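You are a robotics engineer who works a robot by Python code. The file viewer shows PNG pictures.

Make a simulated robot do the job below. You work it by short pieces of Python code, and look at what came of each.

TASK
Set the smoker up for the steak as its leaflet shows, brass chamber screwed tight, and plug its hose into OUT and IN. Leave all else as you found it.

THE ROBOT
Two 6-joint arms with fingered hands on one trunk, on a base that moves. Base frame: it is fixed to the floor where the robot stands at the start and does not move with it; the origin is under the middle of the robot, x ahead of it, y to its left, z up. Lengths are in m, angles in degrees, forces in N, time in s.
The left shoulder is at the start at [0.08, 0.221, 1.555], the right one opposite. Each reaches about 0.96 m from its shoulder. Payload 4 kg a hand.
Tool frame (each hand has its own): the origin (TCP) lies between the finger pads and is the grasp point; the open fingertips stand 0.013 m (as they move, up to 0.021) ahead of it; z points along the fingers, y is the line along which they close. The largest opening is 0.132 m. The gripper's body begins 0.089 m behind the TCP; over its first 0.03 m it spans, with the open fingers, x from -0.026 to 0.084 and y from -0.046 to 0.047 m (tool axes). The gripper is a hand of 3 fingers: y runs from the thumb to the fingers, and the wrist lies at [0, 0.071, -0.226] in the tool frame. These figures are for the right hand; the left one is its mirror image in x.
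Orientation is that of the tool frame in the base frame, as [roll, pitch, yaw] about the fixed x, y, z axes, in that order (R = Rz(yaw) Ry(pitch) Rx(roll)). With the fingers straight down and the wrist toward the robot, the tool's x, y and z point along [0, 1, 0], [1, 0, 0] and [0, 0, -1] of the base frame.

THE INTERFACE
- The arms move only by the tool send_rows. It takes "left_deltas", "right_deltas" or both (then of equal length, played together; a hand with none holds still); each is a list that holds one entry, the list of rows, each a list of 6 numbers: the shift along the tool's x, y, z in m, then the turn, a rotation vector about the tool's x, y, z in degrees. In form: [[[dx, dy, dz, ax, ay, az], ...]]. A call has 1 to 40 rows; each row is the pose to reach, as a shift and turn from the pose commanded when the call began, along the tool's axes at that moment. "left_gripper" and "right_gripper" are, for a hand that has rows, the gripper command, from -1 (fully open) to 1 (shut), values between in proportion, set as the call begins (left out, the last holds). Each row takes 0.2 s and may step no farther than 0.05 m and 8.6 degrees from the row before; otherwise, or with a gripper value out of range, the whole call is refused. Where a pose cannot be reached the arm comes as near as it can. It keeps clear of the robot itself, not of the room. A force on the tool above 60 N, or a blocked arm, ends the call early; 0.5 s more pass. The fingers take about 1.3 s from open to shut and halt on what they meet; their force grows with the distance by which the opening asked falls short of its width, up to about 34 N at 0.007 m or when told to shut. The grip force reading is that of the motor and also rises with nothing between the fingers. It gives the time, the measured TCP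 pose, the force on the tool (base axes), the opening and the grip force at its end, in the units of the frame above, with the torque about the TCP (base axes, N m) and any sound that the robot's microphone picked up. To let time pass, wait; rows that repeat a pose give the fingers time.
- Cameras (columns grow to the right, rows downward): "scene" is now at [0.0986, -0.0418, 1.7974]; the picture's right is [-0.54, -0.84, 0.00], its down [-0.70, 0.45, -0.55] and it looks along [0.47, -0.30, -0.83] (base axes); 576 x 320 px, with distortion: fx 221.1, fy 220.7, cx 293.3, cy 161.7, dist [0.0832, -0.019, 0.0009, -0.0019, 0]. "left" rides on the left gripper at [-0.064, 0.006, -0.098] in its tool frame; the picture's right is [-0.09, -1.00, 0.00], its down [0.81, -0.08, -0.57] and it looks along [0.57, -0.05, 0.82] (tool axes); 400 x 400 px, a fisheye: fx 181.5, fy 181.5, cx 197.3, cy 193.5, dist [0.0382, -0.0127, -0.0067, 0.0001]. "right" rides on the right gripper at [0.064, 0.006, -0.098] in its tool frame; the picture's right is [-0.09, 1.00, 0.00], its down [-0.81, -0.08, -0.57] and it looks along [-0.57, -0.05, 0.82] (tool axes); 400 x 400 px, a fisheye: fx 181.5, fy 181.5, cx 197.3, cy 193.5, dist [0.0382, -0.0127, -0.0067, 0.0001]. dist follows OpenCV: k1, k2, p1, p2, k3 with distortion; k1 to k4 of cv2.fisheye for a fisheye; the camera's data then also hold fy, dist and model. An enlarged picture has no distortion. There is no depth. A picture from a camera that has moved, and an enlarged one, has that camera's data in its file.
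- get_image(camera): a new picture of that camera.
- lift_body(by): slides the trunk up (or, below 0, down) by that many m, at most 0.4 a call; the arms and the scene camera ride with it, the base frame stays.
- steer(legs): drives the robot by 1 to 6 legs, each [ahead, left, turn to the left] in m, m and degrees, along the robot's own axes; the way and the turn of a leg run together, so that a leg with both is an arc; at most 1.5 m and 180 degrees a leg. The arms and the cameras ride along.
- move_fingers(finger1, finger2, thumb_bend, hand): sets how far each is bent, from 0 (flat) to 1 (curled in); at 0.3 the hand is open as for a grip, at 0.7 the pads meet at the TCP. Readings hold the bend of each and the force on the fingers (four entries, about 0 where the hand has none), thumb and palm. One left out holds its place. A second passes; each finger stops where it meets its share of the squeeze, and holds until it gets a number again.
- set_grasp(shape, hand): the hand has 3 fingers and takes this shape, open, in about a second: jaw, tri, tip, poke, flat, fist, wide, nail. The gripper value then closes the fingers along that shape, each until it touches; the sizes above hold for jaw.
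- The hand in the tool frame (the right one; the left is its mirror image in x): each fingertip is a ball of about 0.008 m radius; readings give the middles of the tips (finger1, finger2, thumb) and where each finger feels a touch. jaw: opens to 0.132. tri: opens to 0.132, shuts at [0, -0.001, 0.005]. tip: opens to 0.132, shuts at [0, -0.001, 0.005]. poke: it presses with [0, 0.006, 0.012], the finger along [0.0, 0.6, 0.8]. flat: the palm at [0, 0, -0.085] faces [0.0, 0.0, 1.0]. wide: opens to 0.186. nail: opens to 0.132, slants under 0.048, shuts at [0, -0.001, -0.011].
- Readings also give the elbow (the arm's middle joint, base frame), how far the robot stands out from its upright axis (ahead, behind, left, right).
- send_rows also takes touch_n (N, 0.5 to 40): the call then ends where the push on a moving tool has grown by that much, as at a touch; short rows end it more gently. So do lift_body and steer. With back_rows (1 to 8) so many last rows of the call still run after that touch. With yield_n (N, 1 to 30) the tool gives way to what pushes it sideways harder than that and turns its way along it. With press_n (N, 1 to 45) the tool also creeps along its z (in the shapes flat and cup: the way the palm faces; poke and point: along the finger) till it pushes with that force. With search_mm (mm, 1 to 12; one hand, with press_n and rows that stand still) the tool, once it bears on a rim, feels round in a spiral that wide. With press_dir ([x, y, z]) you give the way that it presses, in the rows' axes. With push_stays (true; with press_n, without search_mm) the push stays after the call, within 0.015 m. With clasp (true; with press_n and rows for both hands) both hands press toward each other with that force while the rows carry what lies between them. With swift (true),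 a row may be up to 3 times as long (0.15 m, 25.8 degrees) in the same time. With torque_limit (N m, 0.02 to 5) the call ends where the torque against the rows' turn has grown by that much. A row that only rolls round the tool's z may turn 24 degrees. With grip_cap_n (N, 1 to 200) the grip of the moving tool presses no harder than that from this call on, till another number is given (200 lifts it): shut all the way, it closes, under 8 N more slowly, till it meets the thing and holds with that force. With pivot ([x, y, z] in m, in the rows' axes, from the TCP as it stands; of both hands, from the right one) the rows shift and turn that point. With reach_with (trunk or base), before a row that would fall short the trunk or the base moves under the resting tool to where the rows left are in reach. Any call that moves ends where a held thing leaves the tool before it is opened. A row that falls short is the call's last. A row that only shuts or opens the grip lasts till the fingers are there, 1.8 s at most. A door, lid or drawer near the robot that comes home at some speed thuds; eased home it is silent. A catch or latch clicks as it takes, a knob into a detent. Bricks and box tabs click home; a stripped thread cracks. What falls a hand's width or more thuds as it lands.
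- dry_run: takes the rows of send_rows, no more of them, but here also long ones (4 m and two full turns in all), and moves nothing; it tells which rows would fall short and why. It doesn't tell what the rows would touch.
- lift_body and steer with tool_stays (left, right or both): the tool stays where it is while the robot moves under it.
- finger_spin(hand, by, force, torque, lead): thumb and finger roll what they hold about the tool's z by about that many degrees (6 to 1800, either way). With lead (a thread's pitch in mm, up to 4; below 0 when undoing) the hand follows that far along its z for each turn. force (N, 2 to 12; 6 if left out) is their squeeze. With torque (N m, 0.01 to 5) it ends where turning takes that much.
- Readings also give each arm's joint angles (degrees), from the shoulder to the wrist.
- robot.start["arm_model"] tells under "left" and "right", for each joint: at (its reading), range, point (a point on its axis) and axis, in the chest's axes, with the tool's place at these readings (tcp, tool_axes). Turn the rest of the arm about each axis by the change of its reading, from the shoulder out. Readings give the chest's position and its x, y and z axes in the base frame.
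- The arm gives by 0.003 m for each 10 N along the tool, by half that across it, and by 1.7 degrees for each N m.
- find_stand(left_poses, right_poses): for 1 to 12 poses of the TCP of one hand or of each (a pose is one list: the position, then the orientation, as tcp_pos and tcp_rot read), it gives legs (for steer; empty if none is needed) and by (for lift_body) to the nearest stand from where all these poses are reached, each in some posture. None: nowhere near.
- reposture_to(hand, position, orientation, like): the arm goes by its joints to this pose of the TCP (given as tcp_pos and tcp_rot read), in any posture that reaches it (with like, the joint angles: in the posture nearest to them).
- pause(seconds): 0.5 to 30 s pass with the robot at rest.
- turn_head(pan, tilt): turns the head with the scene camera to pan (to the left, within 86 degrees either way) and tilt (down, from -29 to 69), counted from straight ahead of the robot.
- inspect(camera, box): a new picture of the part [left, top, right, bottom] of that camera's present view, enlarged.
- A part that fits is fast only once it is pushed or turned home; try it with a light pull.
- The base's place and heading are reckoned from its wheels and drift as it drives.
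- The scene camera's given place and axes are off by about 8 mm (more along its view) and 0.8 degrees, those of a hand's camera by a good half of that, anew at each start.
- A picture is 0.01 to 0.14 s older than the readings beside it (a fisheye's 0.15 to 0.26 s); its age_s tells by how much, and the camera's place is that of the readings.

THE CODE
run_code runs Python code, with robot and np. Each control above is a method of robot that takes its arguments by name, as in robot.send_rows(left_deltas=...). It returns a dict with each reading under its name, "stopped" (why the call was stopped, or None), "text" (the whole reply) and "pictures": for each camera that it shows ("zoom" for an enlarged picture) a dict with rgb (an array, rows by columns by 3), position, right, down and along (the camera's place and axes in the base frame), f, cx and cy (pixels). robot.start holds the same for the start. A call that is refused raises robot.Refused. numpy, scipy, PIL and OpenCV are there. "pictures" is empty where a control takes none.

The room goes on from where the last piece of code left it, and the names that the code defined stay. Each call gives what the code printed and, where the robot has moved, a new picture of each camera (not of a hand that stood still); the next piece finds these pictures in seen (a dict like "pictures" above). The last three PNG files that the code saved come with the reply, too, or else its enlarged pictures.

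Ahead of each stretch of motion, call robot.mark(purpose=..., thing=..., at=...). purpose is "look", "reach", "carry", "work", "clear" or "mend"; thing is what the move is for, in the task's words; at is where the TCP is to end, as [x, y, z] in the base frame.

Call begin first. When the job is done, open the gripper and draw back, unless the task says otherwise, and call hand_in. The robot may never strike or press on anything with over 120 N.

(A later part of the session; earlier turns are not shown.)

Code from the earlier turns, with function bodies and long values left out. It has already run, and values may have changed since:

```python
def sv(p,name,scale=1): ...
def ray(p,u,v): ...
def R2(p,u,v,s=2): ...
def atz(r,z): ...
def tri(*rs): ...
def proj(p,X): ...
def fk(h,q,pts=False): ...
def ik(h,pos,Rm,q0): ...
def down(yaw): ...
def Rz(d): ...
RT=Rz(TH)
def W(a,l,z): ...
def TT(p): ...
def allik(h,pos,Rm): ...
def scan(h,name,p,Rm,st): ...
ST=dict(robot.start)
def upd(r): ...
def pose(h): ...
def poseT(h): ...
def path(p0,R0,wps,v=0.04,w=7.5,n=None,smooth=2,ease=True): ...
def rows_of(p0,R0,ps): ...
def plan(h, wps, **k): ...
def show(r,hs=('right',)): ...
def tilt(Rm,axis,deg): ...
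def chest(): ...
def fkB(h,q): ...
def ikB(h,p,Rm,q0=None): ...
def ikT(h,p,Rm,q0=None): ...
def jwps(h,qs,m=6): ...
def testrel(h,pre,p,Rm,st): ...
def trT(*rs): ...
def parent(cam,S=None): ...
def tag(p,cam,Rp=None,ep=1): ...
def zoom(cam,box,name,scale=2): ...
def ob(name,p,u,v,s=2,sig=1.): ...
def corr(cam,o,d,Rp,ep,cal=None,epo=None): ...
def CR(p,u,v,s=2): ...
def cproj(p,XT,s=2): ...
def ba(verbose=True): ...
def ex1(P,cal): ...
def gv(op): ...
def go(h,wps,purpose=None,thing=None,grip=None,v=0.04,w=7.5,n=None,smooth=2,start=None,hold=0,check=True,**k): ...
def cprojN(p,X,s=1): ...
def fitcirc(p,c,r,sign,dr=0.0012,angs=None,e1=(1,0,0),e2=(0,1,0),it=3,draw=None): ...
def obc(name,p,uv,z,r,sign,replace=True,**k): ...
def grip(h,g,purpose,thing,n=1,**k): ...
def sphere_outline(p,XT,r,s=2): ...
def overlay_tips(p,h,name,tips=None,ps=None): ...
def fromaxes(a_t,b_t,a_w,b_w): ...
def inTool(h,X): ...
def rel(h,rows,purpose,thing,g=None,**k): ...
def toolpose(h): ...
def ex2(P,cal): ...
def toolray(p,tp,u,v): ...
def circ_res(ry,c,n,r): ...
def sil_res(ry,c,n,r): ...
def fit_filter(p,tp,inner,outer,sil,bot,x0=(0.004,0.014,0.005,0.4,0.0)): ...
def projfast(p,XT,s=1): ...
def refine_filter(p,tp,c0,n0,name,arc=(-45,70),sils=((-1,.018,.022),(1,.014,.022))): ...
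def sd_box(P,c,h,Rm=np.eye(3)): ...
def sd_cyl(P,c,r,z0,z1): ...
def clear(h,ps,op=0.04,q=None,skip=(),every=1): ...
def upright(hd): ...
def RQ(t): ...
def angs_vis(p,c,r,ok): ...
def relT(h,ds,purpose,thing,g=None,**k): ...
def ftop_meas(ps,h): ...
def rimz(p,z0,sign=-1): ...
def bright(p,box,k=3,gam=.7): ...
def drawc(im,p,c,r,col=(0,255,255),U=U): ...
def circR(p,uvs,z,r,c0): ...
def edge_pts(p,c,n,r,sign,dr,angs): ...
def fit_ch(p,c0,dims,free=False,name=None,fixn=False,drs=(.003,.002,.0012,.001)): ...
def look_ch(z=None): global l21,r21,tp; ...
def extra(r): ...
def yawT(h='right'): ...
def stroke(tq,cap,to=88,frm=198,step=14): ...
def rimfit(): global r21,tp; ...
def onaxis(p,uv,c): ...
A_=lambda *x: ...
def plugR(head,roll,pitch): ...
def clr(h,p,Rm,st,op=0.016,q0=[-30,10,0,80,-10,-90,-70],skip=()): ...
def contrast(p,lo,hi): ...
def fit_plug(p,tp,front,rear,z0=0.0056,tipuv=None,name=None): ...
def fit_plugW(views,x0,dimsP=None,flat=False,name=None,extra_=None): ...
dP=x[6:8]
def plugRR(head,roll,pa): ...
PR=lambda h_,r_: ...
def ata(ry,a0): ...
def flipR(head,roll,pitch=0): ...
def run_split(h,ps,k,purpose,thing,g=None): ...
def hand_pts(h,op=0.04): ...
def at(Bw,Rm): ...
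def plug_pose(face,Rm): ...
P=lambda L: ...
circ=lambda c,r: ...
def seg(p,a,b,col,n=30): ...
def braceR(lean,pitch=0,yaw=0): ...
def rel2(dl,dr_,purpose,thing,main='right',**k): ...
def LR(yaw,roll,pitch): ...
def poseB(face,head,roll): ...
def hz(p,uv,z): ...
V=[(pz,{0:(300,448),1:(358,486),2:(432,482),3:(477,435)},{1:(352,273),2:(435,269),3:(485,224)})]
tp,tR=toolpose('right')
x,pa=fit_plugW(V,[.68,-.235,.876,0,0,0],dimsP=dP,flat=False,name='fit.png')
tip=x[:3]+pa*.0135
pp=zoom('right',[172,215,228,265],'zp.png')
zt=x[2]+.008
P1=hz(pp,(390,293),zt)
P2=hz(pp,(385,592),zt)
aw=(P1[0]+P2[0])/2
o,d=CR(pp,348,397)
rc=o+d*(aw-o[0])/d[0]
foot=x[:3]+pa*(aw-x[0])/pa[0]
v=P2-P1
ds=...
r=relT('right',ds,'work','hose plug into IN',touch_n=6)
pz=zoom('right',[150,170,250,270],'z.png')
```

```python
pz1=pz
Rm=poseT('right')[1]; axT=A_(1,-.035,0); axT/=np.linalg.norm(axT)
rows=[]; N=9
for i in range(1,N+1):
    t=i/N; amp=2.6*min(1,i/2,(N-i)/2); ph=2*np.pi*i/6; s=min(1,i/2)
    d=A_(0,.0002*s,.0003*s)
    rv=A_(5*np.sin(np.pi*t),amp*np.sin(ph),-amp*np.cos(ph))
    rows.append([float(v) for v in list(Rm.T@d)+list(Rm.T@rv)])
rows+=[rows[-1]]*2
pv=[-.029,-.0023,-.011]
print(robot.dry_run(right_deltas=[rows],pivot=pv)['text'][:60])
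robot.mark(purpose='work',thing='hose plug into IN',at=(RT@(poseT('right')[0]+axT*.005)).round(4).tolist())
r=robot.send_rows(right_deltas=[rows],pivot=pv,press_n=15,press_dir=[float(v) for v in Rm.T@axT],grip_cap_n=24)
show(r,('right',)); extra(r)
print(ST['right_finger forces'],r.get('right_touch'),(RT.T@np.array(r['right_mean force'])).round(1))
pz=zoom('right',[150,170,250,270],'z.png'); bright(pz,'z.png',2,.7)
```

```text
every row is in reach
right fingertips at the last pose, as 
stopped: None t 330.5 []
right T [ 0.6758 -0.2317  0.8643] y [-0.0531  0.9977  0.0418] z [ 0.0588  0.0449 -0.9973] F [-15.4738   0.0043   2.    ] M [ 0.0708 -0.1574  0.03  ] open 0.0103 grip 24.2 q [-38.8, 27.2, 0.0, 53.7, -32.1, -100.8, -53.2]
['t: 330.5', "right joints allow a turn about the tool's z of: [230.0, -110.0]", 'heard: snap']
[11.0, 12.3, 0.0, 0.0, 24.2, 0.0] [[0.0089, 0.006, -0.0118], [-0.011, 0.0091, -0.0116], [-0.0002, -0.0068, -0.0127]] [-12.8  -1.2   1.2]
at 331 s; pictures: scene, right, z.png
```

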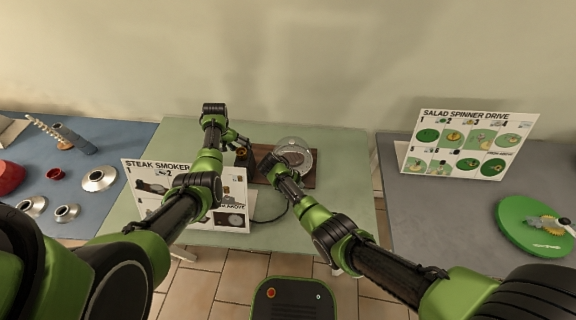

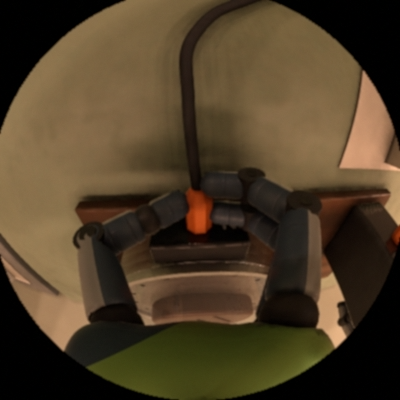

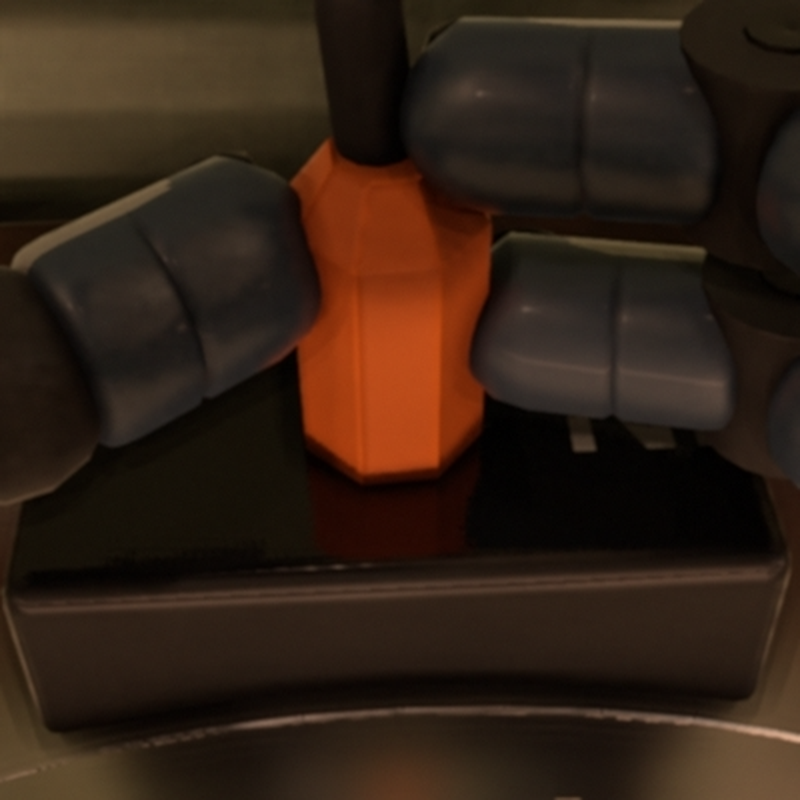

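```python
r=relT('right',[tuple(-axT*.0088*s) for s in(.3,.6,.85,1,1,1,1)],'work','hose plug in IN, light pull')
extra(r); print((RT.T@np.array(r['right_mean force'])).round(1))
pz=zoom('right',[150,170,250,270],'z.png'); bright(pz,'z.png',2,.7)
```

```text
stopped: None t 332.0 []
right T [ 0.6751 -0.2317  0.8642] y [-0.0515  0.9977  0.0435] z [ 0.0605  0.0466 -0.9971] F [ 4.7515  0.7897 -1.4   ] M [-0.0173  0.1091  0.    ] open 0.0101 grip 24.3 q [-39.1, 26.2, 0.0, 55.4, -32.1, -101.5, -53.1]
[[0.0122, 0.0106, -0.0113], [-0.0123, 0.0139, -0.0096], [0.0, -0.0134, -0.0142]] [7.1, 12.7, 0.1, 0.1, 22.1, 0.0] [[0.0083, 0.007, -0.0121], [-0.0108, 0.0091, -0.0113], [-0.0002, -0.0073, -0.0129]]
['t: 332.0', "right joints allow a turn about the tool's z of: [230.0, -110.0]"]
[ 3.2 -0.7 -0.6]
at 332 s; pictures: scene, z.png
```

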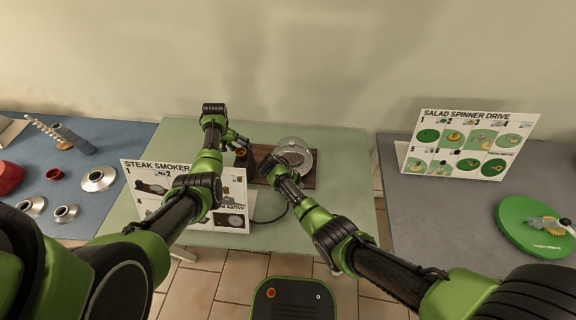

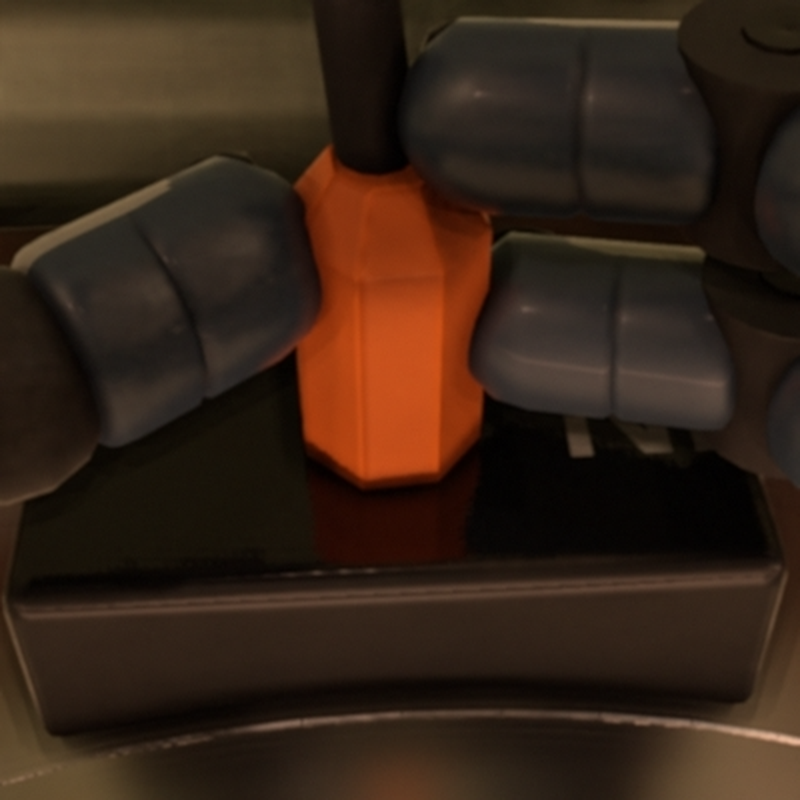

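```python
pR,RR=poseT('right'); pL,RL=poseT('left')
wR=[(pR+A_(-.012,0,.035),RR),(A_(.635,-.29,.95),plugR(5,12,14)),(A_(.60,-.40,1.02),plugR(8,20,28))]
wL=[(pL+A_(.014,.008,.012),RL),(A_(.836,.03,1.02),RL),(A_(.80,.10,1.10),braceR(24,4,-8)),(A_(.74,.17,1.18),braceR(10,10,-15))]
N=18
psR=path(pR,RR,wR,v=.02,w=5,n=N); psL=path(pL,RL,wL,v=.025,w=5,n=N)
_=clear('right',psR,op=.13); _=clear('left',psL,op=.13)
print(robot.dry_run(left_deltas=[rows_of(pL,RL,psL)],right_deltas=[rows_of(pR,RR,psR)])['text'][:300])
```

```text
0 [ 0.672 -0.232  0.873] [ -39   26   57  -32 -102  -54] 0.0 {'leaflet': (0.03, 23), 'table': (0.031, 8), 'tray': (0.04, 7), 'dome': (0.028, 13), 'board': (0.03, 8), 'inbox': (0.032, 10)}
1 [ 0.667 -0.232  0.886] [ -39   24   62  -32 -105  -55] 0.0 {'leaflet': (0.032, 23), 'table': (0.045, 8), 'tray': (0.046, 6), 'dome': (0.034, 13), 'board': (0.043, 8), 'inbox': (0.038, 8)}
2 [ 0.662 -0.236  0.898] [ -39   22   67  -33 -107  -57] 0.0 {'leaflet': (0.041, 23), 'dome': (0.043, 13), 'inbox': (0.043, 4)}
3 [ 0.657 -0.244  0.909] [ -39   19   74  -33 -108  -58] 0.0 {'inbox': (0.048, 4)}
4 [ 0.652 -0.254  0.918] [ -38   16   80  -33 -108  -59] 0.0 {}
5 [ 0.647 -0.264  0.928] [ -37   12   86  -33 -108  -60] 0.0 {}
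6 [ 0.642 -0.275  0.937] [ -36    9   92  -32 -108  -61] 0.0 {}
7 [ 0.638 -0.286  0.946] [ -35    6   97  -32 -107  -62] 0.0 {}
8 [ 0.633 -0.297  0.954] [ -34    4  101  -32 -106  -63] 0.0 {}
9 [ 0.629 -0.309  0.962] [ -33    1  105  -31 -105  -63] 0.0 {}
10 [ 0.625 -0.321  0.97 ] [ -32   -1  109  -31 -104  -64] 0.0 {}
11 [ 0.621 -0.333  0.977] [ -30   -3  112  -31 -103  -65] 0.0 {}
12 [ 0.618 -0.345  0.985] [ -29   -5  115  -30 -102  -66] 0.0 {}
13 [ 0.614 -0.357  0.993] [ -27   -8  119  -30 -101  -67] 0.0 {}
14 [ 0.61  -0.369  1.   ] [-25 -10 121 -29 -99 -68] 0.0 {}
15 [ 0.606 -0.381  1.008] [-23 -12 124 -28 -98 -69] 0.0 {}
16 [ 0.602 -0.393  1.016] [-21 -14 127 -27 -96 -70] 0.0 {}
17 [ 0.6  -0.4   1.02] [-20 -15 128 -26 -95 -70] 0.0 {}
0 [ 0.831 -0.024  0.944] [  11   39   47   -5  -85 -101] 0.0 {'table': (0.049, 8), 'tower': (0.025, 0), 'chamber': (0.028, 19), 'board': (0.038, 8)}
1 [ 0.835 -0.013  0.959] [  12   39   48   -5  -87 -102] 0.0 {'tower': (0.029, 0), 'chamber': (0.039, 2)}
2 [ 0.837 -0.002  0.975] [  13   40   50   -5  -89 -103] 0.0 {'tower': (0.039, 0), 'chamber': (0.044, 2)}
3 [0.836 0.009 0.991] [  14   40   52   -5  -91 -104] 0.0 {'chamber': (0.046, 0)}
4 [0.836 0.021 1.007] [  15   40   55   -5  -94 -105] 0.0 {'chamber': (0.047, 0)}
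5 [0.833 0.033 1.022] [  16   40   58   -5  -96 -107] 0.0 {}
6 [0.828 0.045 1.037] [  16   40   62   -7  -98 -109] 0.0 {}
7 [0.822 0.057 1.051] [  17   39   66   -8 -100 -111] 0.0 {}
8 [0.816 0.07  1.065] [  18   38   70  -10 -101 -114] 0.0 {}
9 [0.809 0.082 1.08 ] [  18   37   74  -11 -103 -116] 0.0 {}
10 [0.802 0.094 1.094] [  19   37   77  -13 -104 -119] 0.0 {}
11 [0.794 0.106 1.107] [  20   36   81  -14 -105 -121] 0.0 {}
12 [0.785 0.118 1.12 ] [  21   35   85  -15 -105 -124] 0.0 {}
13 [0.775 0.129 1.134] [  22   34   89  -16 -106 -126] 0.0 {}
14 [0.765 0.141 1.147] [  23   33   93  -17 -106 -129] 0.0 {}
15 [0.755 0.152 1.16 ] [  24   32   97  -17 -106 -131] 0.0 {}
16 [0.746 0.164 1.173] [  25   32  100  -18 -106 -134] 0.0 {}
17 [0.74 0.17 1.18] [  25   32  102  -18 -106 -135] 0.0 {}
every row is in reach
left fingertips at the last pose, as now bent (base frame): [[0.743, -0.022, 1.174], [0.764, -0.033, 1.179], [0.764, -0.008, 1.174]]
right fingertips at the last pose, as now bent (base frame): [[0.467, -0.523, 1.028], [0.488, -0.526, 1.039], [0.473, -0.55, 1.028]]
at 332 s; pictures: scene
```

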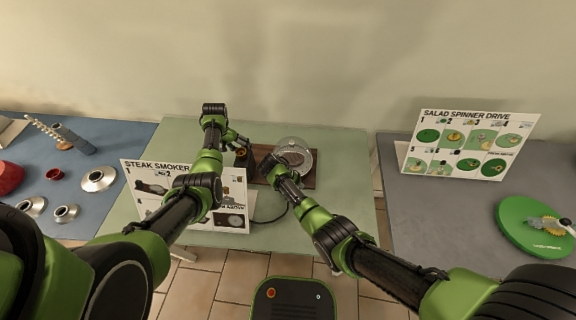

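```python
r=grip('right',gv(.036),'clear','hose plug in IN',n=1)
if ST['right_opening']>.028:
    pR,RR=poseT('right'); psR=path(pR,RR,wR,v=.02,w=5,n=N)
    robot.mark(purpose='clear',thing='smoker',at=(RT@wR[-1][0]).round(4).tolist())
    r=robot.send_rows(left_deltas=[rows_of(pL,RL,psL)],right_deltas=[rows_of(pR,RR,psR)],left_gripper=-1,right_gripper=-1)
    show(r,('left','right')); extra(r)
    s1=zoom('scene',[215,125,345,245],'s1.png'); bright(s1,'s1.png',1.3,.8)
    s2=zoom('scene',[115,150,260,240],'s2.png')
```

```text
stopped: None t 333.5 []
right T [ 0.6739 -0.2313  0.8651] y [-0.0479  0.998   0.0418] z [ 0.0608  0.0447 -0.9972] F [ 0.681  -0.6529 -0.2   ] M [ 0.0243 -0.0145  0.01  ] open 0.0365 grip 0.1 q [-39.1, 26.3, 0.0, 55.2, -32.1, -101.5, -53.0]
[[0.0117, 0.0259, -0.0106], [-0.012, 0.0256, -0.0106], [-0.0003, -0.0283, -0.013]] [0.0, 0.1, 0.0, 0.0, 0.0, 0.0]
stopped: None t 337.7 []
left T [0.7396 0.1698 1.1796] y [-0.2542 -0.9519  0.171 ] z [ 0.1268 -0.2081 -0.9698] F [1.0407 0.7791 0.5   ] M [-0.0025  0.0097 -0.02  ] open 0.1315 grip 0.1 q [25.5, 31.5, 0.0, 102.6, -18.0, -106.4, -135.6]
right T [ 0.5983 -0.3991  1.0199] y [-0.1375  0.9279  0.3466] z [ 0.4191  0.3715 -0.8285] F [-0.1436 -0.6553  0.3   ] M [0.0412 0.0001 0.01  ] open 0.1315 grip 0.2 q [-19.6, -15.2, 0.0, 128.6, -25.6, -94.7, -70.5]
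['t: 337.7', "right joints allow a turn about the tool's z of: [30.0, -90.0]"]
at 338 s; pictures: scene, right, left, s1.png, s2.png
```

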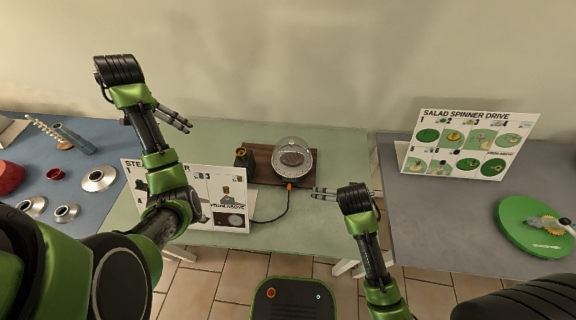

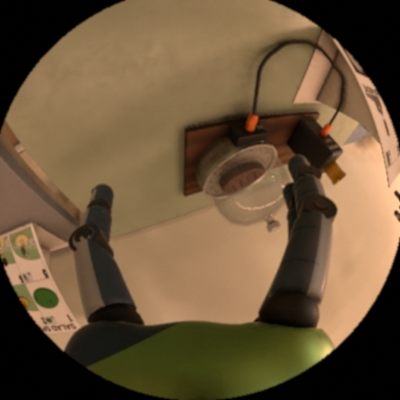

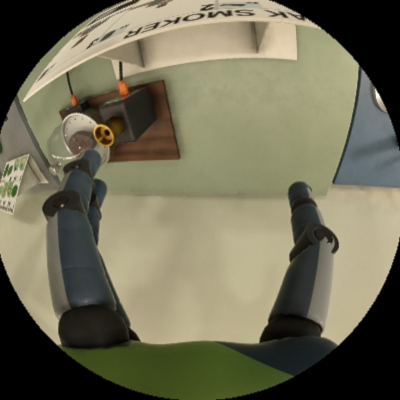

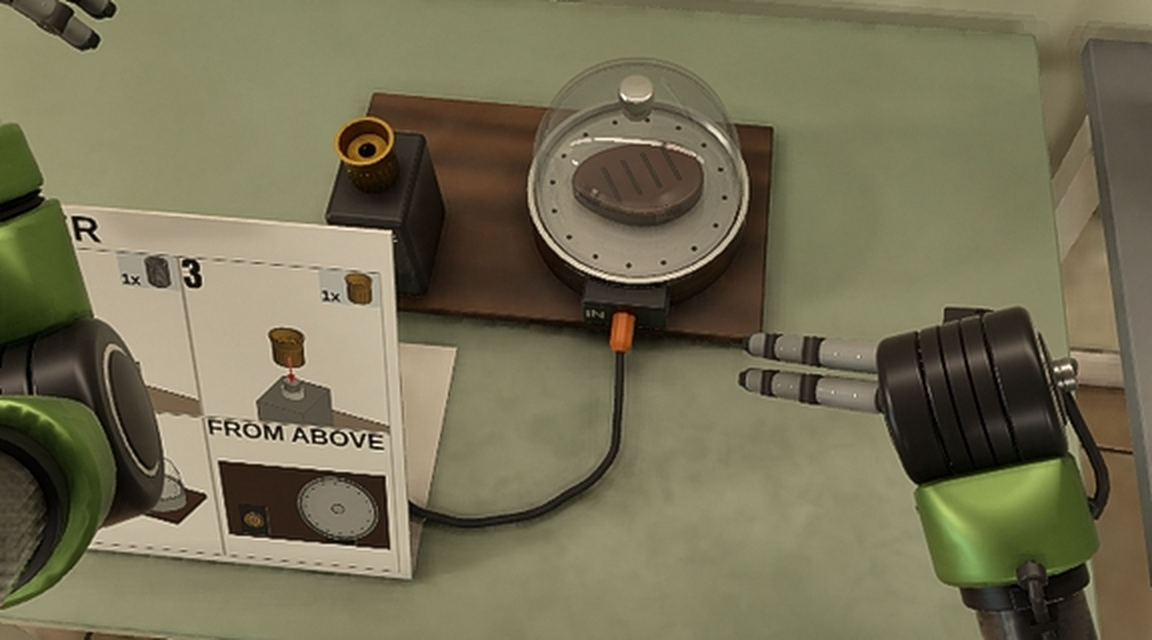

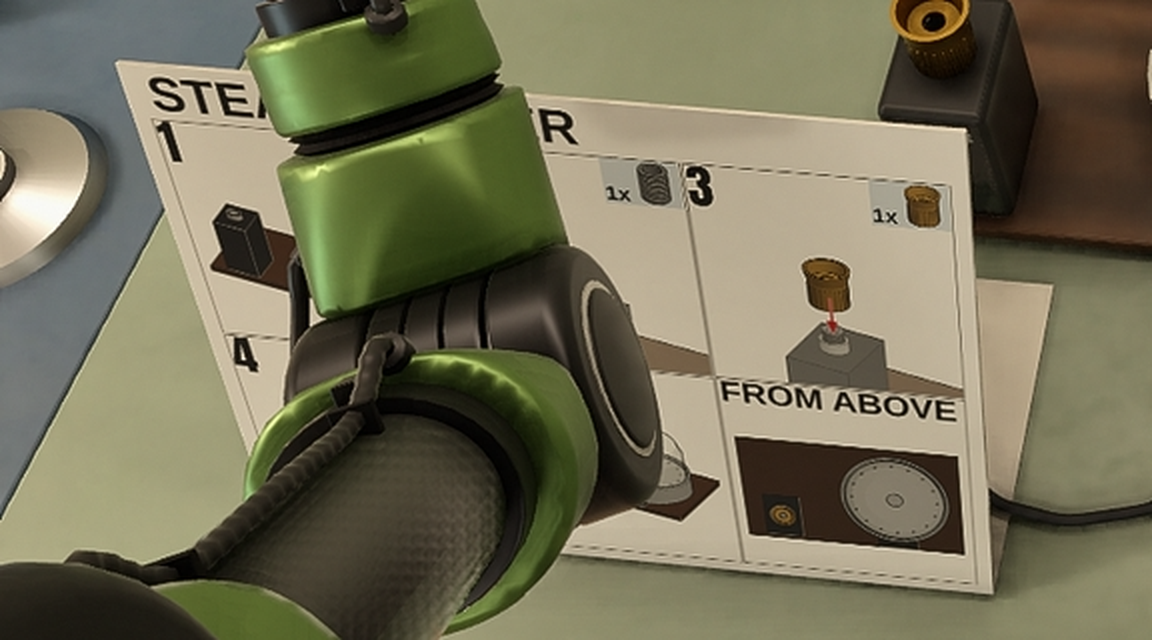

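```python
a1=zoom('left',[100,68,150,118],'a1.png'); bright(a1,'a1.png',1.4,.8)
a2=zoom('right',[296,108,356,188],'a2.png'); bright(a2,'a2.png',1.8,.7)
a3=zoom('right',[190,105,300,235],'a3.png'); bright(a3,'a3.png',1.6,.7)
```

```text
at 338 s; pictures: a1.png, a2.png, a3.png
```

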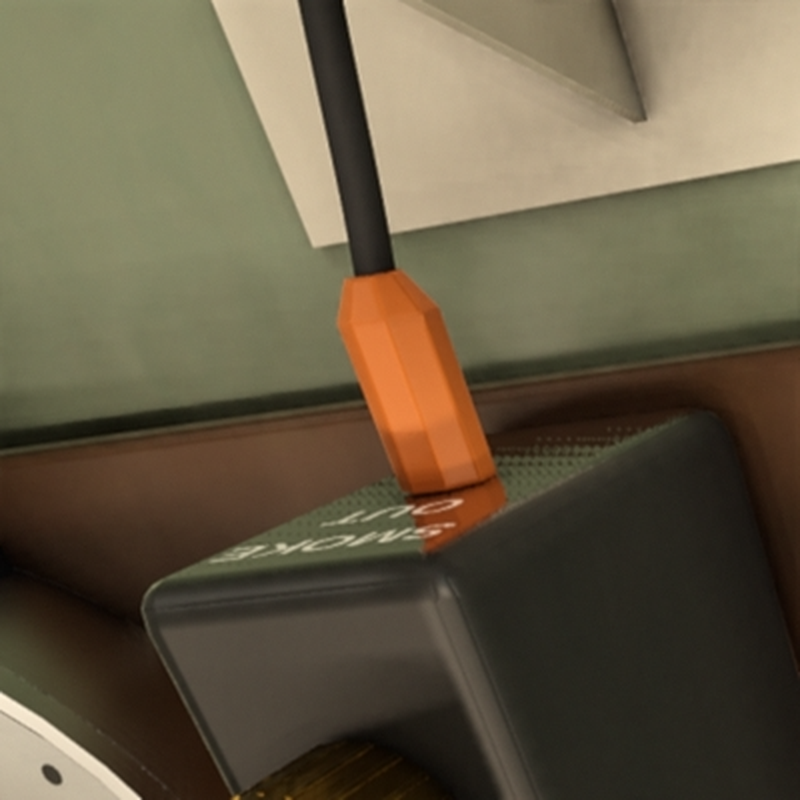

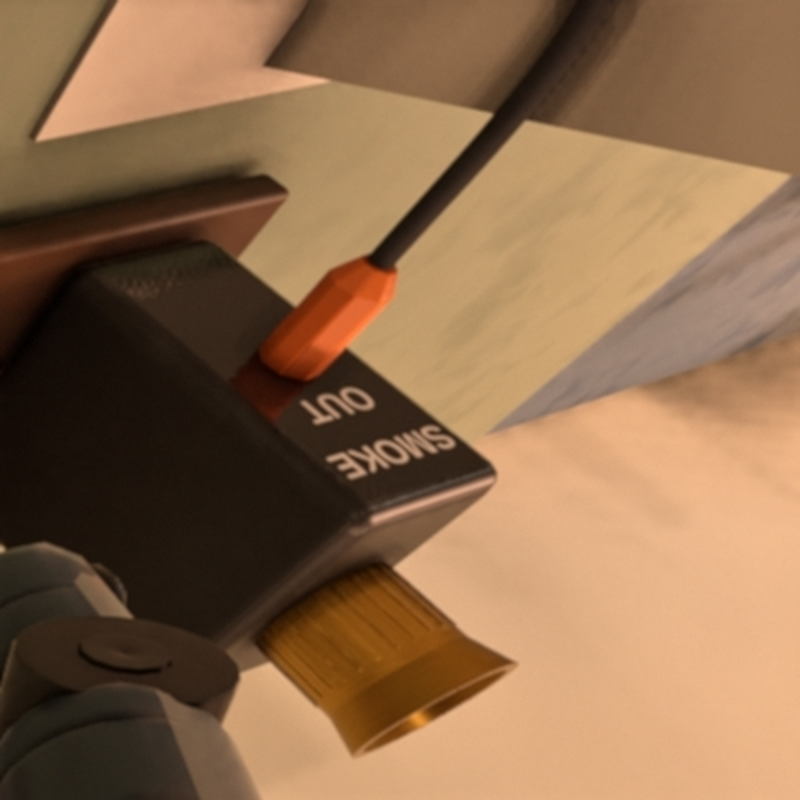

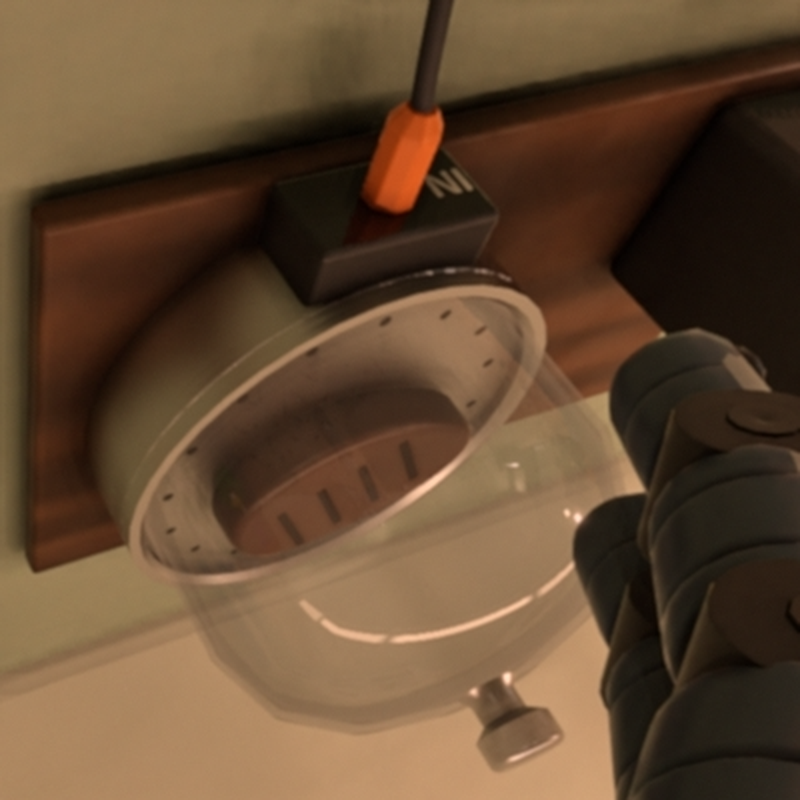

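Request:
hand_in()

```text
Handed in.
```

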